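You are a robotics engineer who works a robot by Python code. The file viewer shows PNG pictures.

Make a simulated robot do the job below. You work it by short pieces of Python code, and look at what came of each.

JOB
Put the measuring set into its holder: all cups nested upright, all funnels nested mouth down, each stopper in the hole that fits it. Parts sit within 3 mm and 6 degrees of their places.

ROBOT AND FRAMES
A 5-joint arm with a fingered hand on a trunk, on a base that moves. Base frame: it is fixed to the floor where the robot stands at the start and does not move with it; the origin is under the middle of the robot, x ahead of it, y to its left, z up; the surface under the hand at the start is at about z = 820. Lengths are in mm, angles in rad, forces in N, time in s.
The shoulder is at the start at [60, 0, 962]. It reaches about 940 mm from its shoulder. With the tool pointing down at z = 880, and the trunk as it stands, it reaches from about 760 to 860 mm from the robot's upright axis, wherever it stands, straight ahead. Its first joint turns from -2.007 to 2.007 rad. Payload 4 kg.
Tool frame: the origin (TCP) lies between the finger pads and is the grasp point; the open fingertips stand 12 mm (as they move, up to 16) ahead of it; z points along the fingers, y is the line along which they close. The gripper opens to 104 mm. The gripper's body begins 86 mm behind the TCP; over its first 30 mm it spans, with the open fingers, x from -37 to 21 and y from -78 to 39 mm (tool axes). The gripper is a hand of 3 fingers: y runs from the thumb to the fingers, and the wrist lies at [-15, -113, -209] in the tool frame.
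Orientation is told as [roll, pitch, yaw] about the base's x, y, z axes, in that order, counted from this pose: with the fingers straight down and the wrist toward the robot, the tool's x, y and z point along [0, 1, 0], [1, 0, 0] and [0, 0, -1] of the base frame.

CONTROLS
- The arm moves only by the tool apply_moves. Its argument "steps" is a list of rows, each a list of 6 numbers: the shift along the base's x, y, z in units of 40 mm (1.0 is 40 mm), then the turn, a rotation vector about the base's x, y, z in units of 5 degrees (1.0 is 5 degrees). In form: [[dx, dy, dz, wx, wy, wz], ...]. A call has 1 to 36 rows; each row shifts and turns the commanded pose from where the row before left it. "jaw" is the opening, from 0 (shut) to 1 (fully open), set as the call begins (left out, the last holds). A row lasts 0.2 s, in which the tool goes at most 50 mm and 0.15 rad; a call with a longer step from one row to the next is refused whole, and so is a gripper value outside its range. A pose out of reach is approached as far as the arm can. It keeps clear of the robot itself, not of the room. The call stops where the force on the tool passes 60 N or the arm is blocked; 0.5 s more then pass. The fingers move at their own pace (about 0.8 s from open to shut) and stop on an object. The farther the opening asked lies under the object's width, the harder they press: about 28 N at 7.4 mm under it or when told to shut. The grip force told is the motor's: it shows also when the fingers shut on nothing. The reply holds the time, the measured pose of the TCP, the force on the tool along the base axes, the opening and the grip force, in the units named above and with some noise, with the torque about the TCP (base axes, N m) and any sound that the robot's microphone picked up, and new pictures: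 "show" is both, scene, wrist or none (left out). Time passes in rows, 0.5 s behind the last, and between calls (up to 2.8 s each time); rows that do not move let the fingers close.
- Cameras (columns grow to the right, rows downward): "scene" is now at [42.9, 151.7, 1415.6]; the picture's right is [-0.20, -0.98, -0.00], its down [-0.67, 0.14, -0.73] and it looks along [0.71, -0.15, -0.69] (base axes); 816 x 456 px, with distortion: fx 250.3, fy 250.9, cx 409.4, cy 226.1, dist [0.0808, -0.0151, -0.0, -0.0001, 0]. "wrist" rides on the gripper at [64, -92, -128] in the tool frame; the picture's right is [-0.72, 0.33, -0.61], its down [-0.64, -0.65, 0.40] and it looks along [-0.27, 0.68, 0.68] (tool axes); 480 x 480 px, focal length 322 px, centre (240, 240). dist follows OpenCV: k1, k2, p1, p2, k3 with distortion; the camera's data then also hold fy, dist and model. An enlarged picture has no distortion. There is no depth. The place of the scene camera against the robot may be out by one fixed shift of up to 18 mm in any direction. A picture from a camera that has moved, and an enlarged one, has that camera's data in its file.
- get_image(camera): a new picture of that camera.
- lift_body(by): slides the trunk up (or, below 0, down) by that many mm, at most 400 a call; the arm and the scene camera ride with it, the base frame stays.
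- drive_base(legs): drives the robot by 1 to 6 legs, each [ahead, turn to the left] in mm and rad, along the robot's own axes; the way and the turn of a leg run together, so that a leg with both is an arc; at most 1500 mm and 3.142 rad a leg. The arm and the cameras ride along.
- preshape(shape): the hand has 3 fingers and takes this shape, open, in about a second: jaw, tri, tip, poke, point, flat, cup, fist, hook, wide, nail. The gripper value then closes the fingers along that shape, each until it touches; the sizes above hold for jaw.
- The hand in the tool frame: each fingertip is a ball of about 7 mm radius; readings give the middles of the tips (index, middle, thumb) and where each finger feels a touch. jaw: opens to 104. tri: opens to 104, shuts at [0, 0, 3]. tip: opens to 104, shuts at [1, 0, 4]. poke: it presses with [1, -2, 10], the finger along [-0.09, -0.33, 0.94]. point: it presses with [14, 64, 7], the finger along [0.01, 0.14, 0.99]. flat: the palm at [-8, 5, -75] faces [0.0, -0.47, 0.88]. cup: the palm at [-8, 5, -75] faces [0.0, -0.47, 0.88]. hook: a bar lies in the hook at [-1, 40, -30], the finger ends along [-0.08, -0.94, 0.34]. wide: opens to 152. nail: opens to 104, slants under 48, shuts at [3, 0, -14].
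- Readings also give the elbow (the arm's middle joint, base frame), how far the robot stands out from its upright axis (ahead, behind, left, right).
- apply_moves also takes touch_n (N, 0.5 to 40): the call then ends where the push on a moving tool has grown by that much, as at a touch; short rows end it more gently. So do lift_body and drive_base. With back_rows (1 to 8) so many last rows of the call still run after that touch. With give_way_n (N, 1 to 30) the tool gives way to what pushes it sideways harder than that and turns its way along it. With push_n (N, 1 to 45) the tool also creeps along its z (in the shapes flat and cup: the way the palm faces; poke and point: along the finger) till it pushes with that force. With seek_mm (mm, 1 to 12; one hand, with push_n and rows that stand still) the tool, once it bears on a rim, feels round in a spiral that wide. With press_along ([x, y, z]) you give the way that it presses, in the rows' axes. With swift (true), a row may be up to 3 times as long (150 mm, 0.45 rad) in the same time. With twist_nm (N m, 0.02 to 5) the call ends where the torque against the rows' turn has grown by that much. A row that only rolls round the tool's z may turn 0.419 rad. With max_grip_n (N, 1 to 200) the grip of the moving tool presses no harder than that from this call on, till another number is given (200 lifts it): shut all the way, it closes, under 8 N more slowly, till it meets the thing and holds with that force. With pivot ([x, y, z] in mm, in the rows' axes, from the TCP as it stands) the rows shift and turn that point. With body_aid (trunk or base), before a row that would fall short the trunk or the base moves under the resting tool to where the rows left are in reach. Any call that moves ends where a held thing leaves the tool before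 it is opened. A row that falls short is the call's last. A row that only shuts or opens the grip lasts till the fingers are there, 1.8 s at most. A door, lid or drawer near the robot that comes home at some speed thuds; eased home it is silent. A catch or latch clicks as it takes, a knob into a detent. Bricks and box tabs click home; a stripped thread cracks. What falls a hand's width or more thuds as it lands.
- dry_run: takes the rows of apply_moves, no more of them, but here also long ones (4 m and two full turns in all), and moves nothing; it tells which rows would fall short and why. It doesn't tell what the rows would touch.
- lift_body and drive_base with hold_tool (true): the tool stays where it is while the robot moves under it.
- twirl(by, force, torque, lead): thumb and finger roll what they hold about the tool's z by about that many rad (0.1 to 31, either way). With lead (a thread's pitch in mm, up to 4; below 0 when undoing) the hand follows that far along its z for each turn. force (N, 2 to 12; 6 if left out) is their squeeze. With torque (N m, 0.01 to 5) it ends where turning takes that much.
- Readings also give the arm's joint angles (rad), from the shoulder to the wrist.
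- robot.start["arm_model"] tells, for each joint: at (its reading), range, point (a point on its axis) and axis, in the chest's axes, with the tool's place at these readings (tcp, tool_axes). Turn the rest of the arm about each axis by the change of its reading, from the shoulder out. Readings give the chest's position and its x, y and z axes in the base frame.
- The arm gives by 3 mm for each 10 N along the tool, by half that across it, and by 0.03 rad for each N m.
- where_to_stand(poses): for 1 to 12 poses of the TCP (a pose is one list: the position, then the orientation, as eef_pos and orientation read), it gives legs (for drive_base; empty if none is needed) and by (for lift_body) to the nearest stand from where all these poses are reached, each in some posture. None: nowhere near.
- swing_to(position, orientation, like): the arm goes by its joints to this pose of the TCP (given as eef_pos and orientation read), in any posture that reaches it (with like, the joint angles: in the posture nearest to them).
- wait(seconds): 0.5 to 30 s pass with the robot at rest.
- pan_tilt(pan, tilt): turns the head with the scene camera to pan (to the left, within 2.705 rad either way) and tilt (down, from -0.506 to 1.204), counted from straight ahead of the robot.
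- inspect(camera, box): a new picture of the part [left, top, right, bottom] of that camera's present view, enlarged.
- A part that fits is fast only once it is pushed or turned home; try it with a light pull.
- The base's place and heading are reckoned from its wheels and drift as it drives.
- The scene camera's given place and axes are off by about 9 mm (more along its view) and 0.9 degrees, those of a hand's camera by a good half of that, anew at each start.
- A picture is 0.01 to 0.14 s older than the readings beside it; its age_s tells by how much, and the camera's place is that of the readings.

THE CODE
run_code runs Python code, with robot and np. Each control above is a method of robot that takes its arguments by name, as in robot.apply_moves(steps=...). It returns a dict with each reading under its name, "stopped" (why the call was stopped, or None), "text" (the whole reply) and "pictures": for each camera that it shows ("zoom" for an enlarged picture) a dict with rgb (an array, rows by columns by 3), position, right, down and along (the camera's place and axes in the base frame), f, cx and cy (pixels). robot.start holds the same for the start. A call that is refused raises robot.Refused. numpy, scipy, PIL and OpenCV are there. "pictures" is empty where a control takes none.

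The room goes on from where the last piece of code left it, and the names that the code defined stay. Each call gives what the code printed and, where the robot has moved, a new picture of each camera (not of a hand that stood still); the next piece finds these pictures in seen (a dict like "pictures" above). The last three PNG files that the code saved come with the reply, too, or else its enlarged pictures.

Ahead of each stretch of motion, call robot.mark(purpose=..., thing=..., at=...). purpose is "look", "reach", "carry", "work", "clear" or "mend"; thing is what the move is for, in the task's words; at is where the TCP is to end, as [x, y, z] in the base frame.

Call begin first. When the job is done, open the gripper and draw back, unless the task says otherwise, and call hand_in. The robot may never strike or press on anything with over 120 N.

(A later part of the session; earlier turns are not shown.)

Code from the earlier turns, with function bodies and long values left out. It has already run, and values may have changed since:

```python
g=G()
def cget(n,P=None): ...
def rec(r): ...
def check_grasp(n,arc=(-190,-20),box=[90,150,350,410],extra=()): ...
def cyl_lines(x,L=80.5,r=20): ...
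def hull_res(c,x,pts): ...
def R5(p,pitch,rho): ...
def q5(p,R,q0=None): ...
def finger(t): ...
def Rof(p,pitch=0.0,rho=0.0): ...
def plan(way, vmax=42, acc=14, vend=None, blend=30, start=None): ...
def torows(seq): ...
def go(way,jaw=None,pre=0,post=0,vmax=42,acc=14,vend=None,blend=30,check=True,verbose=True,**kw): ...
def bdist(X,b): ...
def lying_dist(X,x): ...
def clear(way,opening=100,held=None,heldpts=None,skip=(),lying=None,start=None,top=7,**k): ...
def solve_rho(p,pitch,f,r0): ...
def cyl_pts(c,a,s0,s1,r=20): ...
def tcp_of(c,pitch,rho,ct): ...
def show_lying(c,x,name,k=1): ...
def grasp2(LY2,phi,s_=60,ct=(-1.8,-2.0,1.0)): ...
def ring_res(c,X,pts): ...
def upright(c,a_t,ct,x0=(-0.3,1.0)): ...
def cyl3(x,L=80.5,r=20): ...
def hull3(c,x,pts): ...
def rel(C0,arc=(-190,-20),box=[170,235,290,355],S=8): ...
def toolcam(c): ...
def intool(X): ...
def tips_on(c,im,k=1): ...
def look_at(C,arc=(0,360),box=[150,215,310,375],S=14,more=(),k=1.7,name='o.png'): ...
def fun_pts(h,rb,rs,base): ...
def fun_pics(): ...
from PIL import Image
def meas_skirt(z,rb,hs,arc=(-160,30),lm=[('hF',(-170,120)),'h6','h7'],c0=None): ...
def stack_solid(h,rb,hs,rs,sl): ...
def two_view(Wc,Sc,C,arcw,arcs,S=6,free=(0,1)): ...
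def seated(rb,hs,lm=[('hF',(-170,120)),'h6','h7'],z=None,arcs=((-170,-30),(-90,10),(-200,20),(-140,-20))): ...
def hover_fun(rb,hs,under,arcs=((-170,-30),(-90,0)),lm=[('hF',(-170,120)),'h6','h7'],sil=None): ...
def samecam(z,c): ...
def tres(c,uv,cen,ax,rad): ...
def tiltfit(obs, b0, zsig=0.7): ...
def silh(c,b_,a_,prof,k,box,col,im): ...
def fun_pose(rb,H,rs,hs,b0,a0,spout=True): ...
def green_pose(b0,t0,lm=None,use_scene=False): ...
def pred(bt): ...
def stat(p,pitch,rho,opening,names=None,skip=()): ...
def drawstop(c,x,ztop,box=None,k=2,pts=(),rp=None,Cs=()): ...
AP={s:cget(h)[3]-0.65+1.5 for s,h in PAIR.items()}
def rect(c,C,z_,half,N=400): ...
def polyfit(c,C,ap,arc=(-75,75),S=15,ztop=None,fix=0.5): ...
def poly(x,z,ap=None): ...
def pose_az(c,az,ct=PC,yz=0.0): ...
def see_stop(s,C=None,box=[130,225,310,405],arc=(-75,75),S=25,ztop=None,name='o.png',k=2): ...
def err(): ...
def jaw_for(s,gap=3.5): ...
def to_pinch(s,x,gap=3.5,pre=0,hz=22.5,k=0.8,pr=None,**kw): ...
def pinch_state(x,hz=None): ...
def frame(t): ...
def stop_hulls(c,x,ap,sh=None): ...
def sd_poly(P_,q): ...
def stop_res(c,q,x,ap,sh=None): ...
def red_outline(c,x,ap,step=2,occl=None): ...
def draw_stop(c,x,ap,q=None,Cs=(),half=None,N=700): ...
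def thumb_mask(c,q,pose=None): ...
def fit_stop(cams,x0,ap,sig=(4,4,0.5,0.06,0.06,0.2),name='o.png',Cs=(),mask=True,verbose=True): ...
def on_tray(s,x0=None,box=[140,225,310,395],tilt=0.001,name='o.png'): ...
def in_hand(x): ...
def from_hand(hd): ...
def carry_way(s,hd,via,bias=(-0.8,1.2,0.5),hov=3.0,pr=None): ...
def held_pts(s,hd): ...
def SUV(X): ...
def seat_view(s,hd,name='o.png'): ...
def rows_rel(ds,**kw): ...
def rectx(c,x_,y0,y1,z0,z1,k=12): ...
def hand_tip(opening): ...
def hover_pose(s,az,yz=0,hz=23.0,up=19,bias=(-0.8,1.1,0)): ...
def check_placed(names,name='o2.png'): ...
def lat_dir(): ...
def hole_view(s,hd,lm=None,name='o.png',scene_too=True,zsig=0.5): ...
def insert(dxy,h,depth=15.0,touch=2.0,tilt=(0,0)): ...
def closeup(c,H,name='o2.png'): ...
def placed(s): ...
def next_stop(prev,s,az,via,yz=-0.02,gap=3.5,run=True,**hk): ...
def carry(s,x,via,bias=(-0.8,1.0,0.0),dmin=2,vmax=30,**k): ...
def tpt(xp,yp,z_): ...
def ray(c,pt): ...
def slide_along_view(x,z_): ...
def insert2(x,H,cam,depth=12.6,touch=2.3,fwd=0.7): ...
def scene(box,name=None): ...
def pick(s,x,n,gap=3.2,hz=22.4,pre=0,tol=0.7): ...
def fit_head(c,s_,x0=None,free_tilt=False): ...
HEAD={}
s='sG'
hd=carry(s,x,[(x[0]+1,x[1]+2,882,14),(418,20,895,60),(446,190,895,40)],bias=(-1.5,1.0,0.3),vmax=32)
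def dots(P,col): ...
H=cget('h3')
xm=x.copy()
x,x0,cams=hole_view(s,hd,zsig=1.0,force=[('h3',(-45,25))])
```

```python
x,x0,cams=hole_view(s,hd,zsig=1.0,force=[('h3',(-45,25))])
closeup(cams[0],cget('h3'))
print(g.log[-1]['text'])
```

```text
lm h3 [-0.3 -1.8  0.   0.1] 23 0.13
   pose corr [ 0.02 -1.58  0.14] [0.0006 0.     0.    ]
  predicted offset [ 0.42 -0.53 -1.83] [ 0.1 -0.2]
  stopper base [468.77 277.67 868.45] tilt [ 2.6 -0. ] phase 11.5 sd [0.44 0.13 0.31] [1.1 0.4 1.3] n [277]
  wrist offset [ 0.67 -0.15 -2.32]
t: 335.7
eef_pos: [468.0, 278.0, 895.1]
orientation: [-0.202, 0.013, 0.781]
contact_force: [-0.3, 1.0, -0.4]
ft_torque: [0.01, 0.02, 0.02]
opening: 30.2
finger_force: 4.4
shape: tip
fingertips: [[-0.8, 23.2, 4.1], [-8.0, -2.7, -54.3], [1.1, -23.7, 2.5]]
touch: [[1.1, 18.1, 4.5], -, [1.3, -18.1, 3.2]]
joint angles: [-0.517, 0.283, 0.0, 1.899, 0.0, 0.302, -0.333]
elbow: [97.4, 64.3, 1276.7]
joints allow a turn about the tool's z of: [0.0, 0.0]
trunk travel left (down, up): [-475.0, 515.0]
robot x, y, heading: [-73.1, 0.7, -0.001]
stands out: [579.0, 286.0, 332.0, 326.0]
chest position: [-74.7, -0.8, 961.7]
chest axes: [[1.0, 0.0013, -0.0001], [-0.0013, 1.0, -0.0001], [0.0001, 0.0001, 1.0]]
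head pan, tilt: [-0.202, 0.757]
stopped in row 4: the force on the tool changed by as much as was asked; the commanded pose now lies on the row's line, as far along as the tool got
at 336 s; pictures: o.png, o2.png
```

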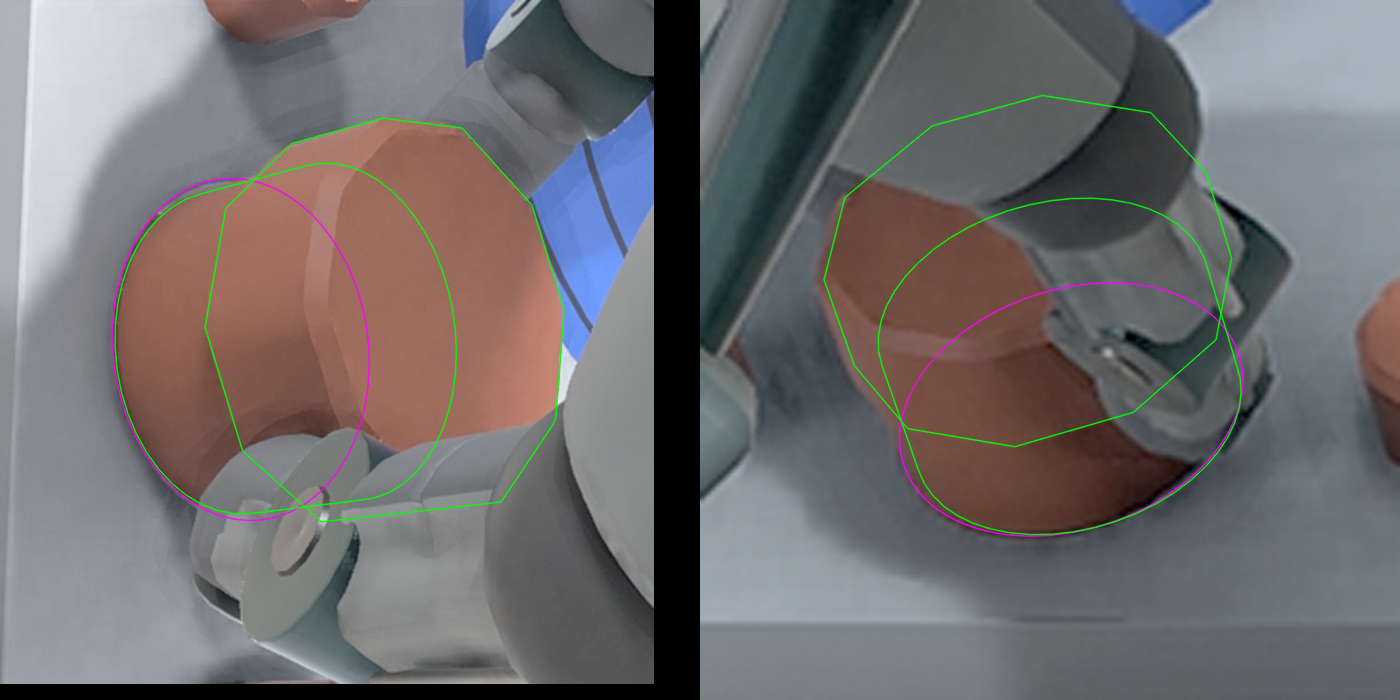

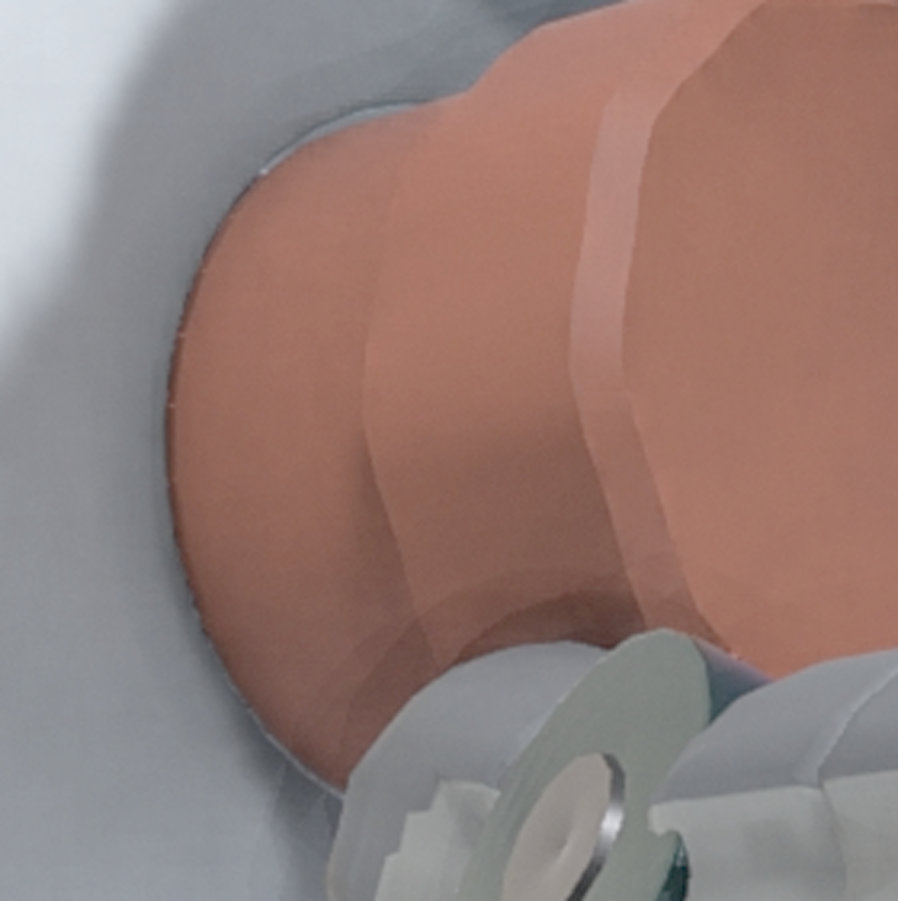

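```python
robot.mark(purpose='carry',thing='stopper (33 mm)',at=[468.6,278.0,884.7])
r=rows_rel([[0.7,0.05,0.5],[0.05,0,-1.2],[0,0,-1.5],[-0.1,0,-2.2],[-0.1,0,-3.0],[0,0,-3.0]],touch_n=2.3)
seat_view(s,hd)
```

```text
stopped: None {'t': 337.2, 'eef_pos': [468.1, 278.7, 885.4], 'orientation': [-0.203, 0.013, 0.781], 'contact_force': [1.0, 1.0, -0.2], 'opening': 30.1, 'finger_force': 4.0, 'fingertips': [[-0.8, 23.2, 4.1], [-8.0, -2.7, -54.3], [-0.9, -24.1, 2.2]]} {'touch': [[0.6, 17.5, 3.7], None, [-0.7, -18.0, 3.4]]}
  moved [  0.5   0.1 -10.4] err [ 1.4 -0.3  0.7]
  base by readings, from hole [  0.5   0.1 -11.6]
at 337 s; pictures: scene, wrist, o.png
```

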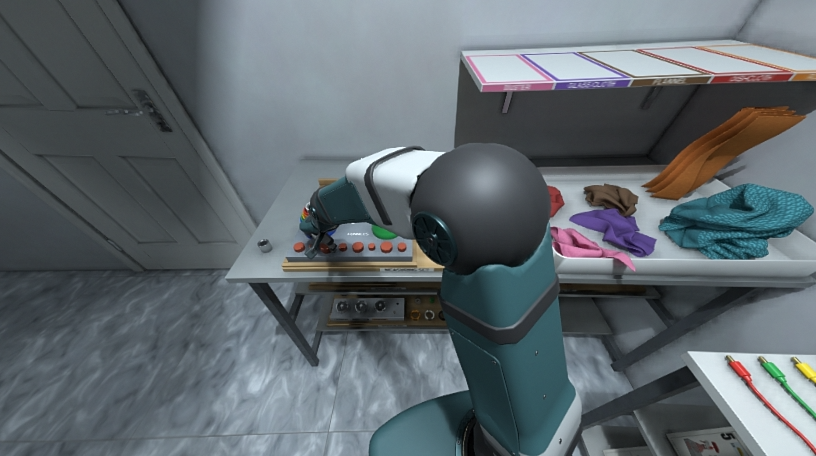

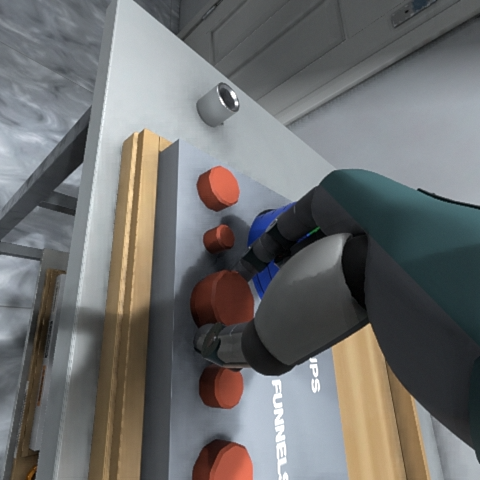

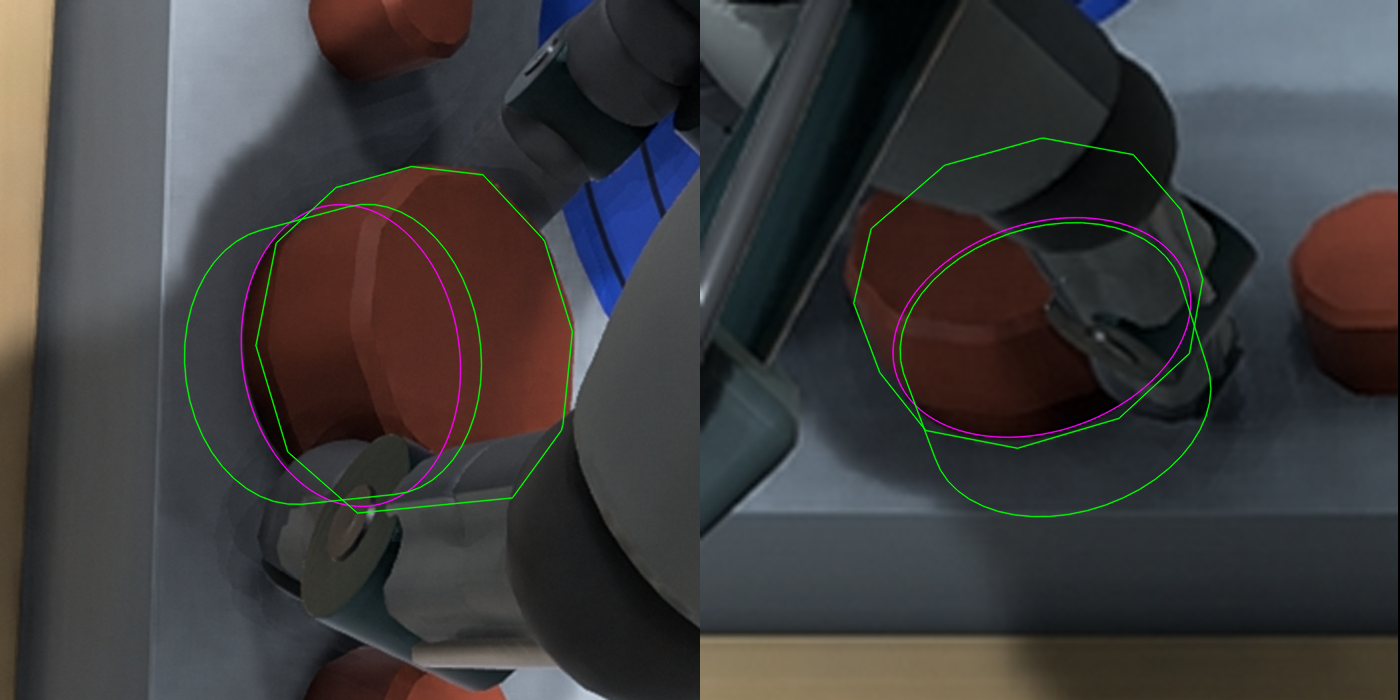

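```python
placed(s)
w1=[[*(g.p+[0,0,10]),g.pitch,4,g.rho],[g.p[0]-3,g.p[1]-2,918,g.pitch,18,g.rho],[432,215,968,0.0,0,-0.2]]
print(clear(w1,2*(AP[s]+3.2),skip=('pG','holder'),top=6), jaw_for(s,3.2))
w2=[[410,110,1005,0.0,50,-0.1],[400,-20,1015,0.0,0,0.0]]
print(clear(w2,104,start=(np.array(w1[-1][:3],float),0.0,-0.2),top=6))
```

```text
clearance {'finger/pE': 6.0, 'ttip/pD': 6.3, 'finger/nest': 12.3, 'tip/strip': 22.0, 'finger/pA': 27.6, 'tip/tray': 31.0} rows 7 joint margin [1.43 0.35 0.58 1.53 2.67]
6.013001771905968 0.4103081246898361
clearance {'tip/stack': 47.3, 'tip/nest': 56.9, 'tip/pD': 72.5, 'tip/pG': 72.9, 'tip/pH': 81.1, 'tip/holder': 85.2} rows 10 joint margin [1.52 0.07 0.43 1.4  2.8 ]
47.25813908287695
at 337 s; pictures: none, as the robot has not moved
```

```python
robot.mark(purpose='clear',thing='stopper (33 mm)',at=[400.0,-20.0,1015.0])
r=go(w1,jaw=jaw_for(s,3.2),pre=2,acc=12)
if not r['stopped']:
    r=go(w2,jaw=1.0,acc=12)
check_placed(['sG'])
S=scene([280,190,420,275]);Image.fromarray(S['rgb']).save('o.png')
```

```text
stopped: None {'t': 340.1, 'eef_pos': [435.2, 213.5, 966.9], 'orientation': [-0.12, 0.008, 0.586], 'contact_force': [-0.5, 0.1, 0.1], 'opening': 41.7, 'finger_force': 0.1, 'fingertips': [[0.0, 28.7, 4.9], [-8.7, -2.9, -47.5], [-0.3, -28.7, 2.5]]} {}
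  rows 9 cmd [432. 215. 968.] [-0.12   0.01   0.592] err [ 3.2 -1.5 -1.1] [ 0.001 -0.001 -0.006]
stopped: None {'t': 342.6, 'eef_pos': [401.1, -20.7, 1014.3], 'orientation': [0.003, -0.001, -0.087], 'contact_force': [-0.4, -0.7, 0.1], 'opening': 98.4, 'finger_force': 0.0, 'fingertips': [[0.4, 58.4, 2.4], [-8.7, -3.2, -46.6], [0.6, -59.2, 0.4]]} {}
  rows 10 cmd [ 400.  -20. 1015.] [ 0.     0.    -0.083] err [ 1.1 -0.7 -0.7] [ 0.003 -0.001 -0.004]
at 343 s; pictures: scene, wrist, o2.png, o.png
```

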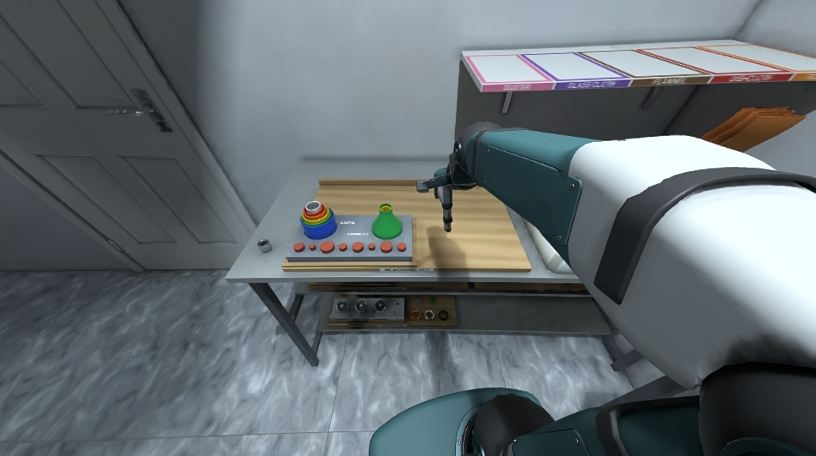

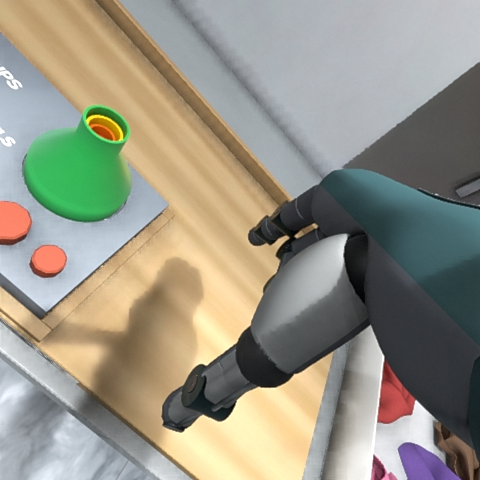

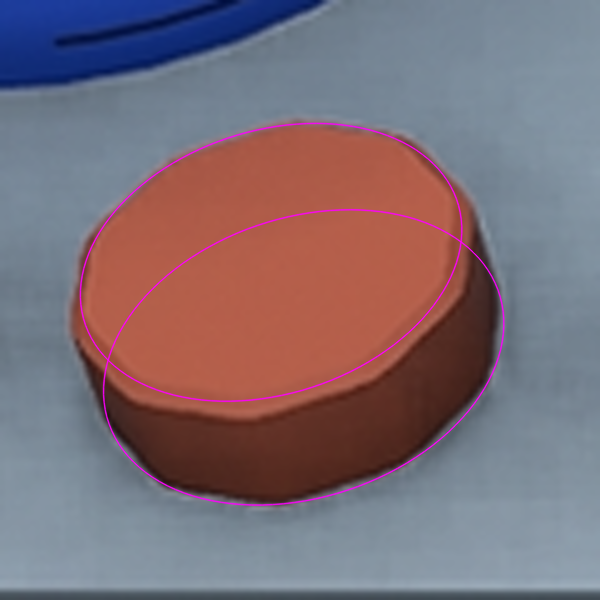

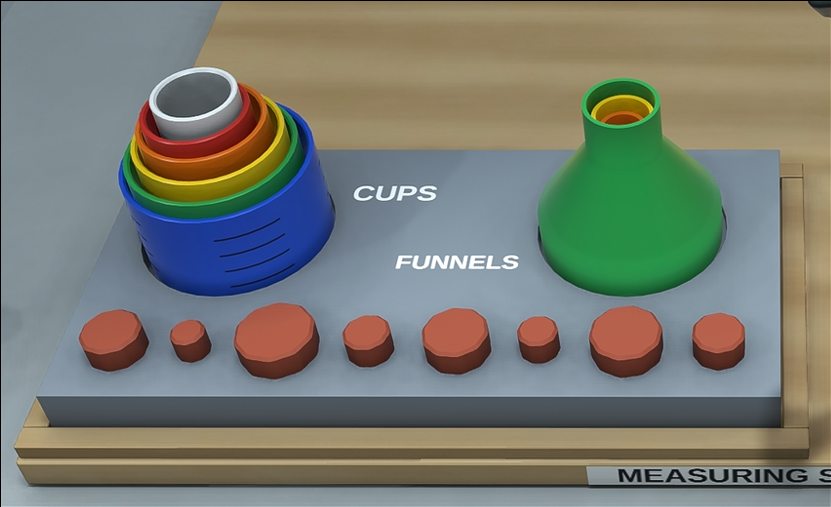

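```python
check_placed(['sA','sE','sG','sD'],)
a=np.array(Image.open('o2.png'))
check_placed(['sH','sF','sB','sC'],)
b=np.array(Image.open('o2.png'))
w=max(a.shape[1],b.shape[1]);pad=lambda im:np.pad(im,((0,0),(0,w-im.shape[1]),(0,0)))
im=Image.fromarray(np.vstack([pad(a),pad(b)]));im=im.resize((1600,int(1600*im.size[1]/im.size[0])));im.save('f1.png')
A=scene([292,194,346,246])['rgb'];B=scene([361,194,415,246])['rgb']
h=min(A.shape[0],B.shape[0]);Image.fromarray(np.hstack([A[:h],B[:h]])).save('f2.png')
Image.fromarray(scene([225,150,560,335])['rgb']).save('f3.png')
```

```text
at 343 s; pictures: f1.png, f2.png, f3.png
```

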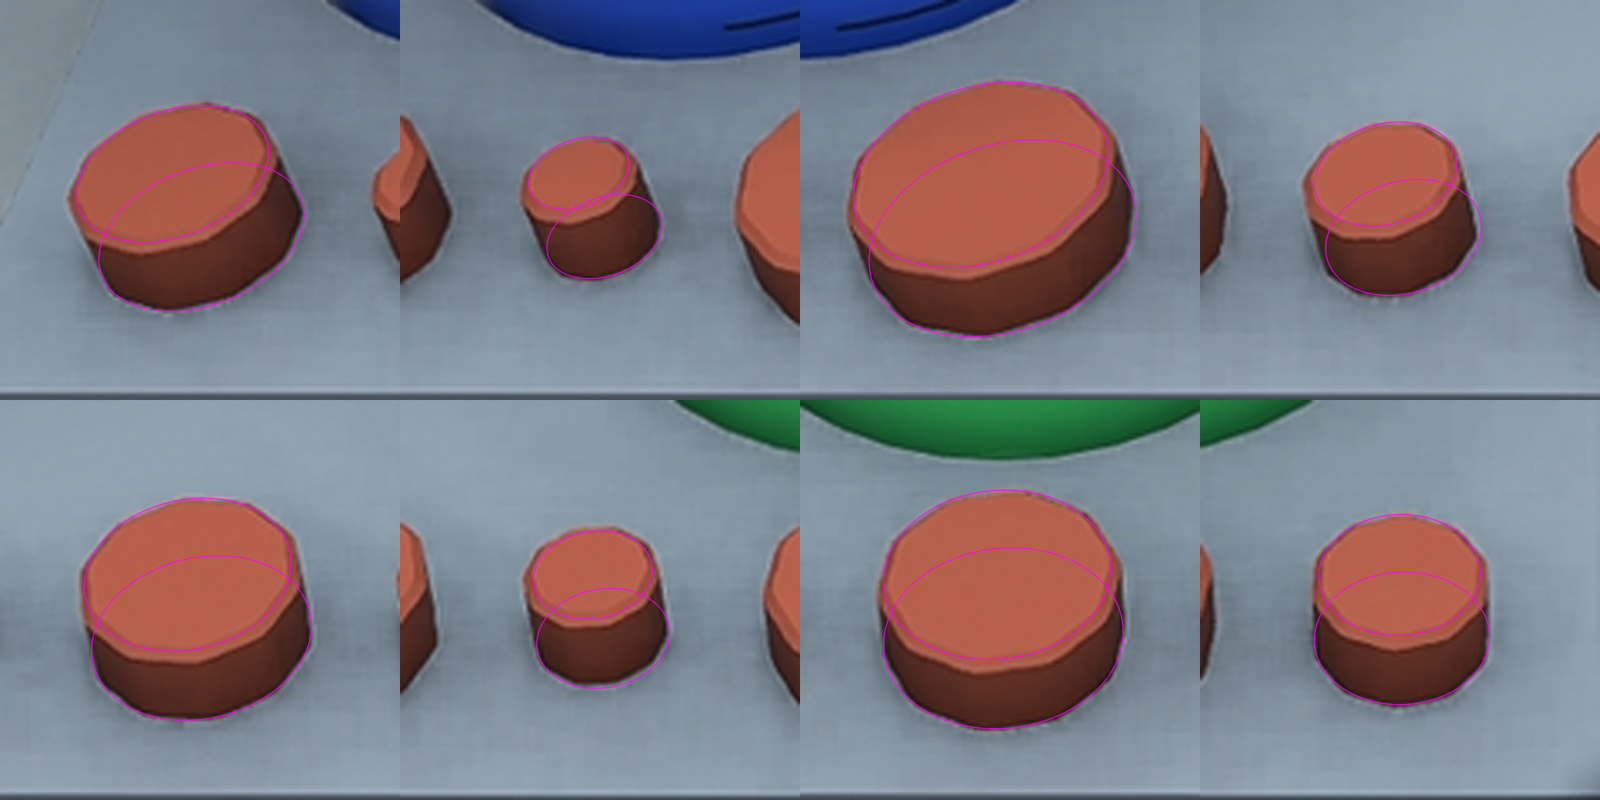

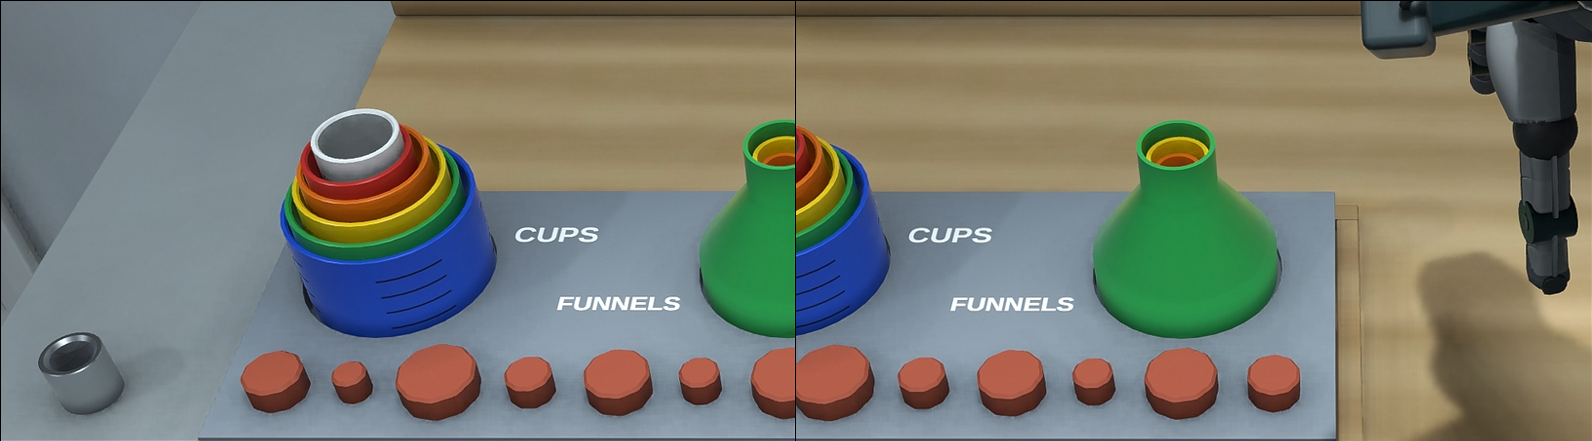

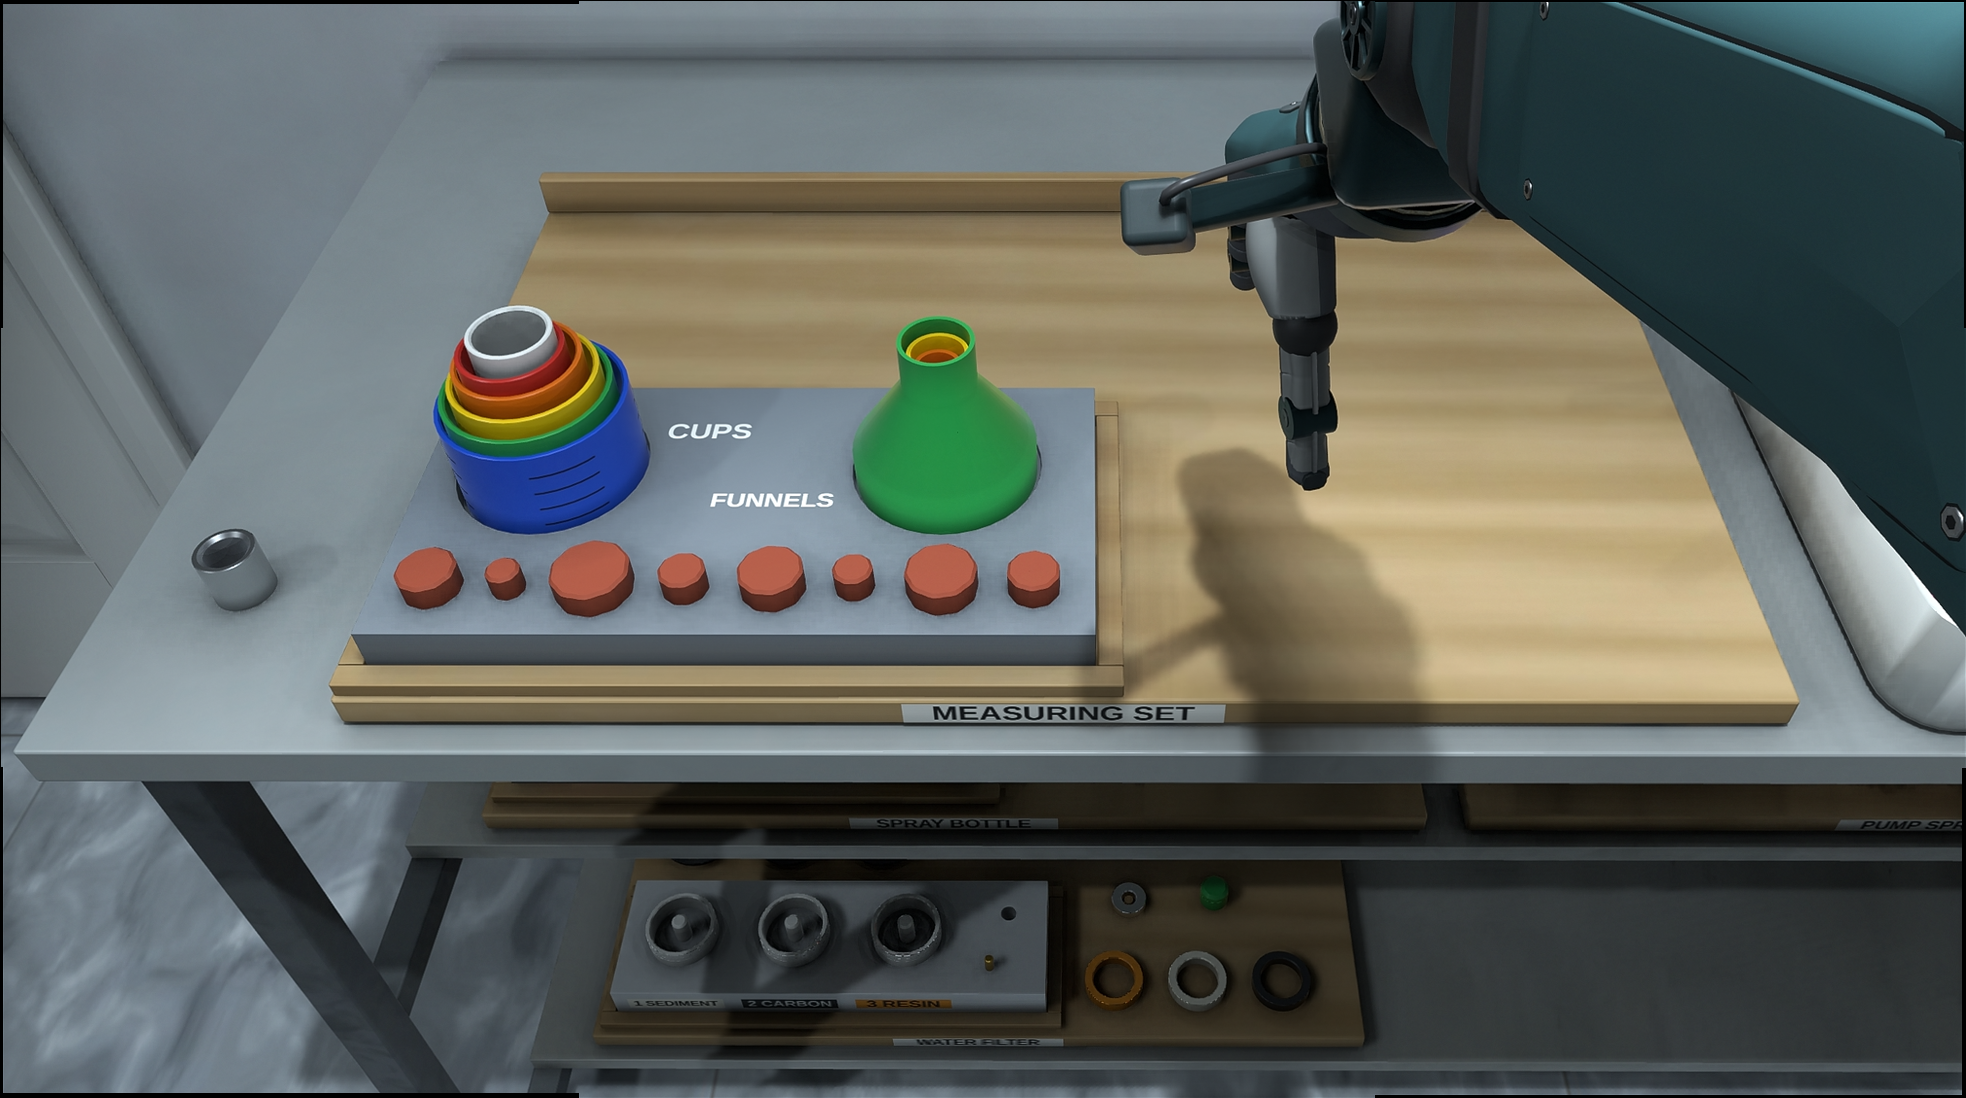

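Request:
hand_in()

```text
Handed in.
```

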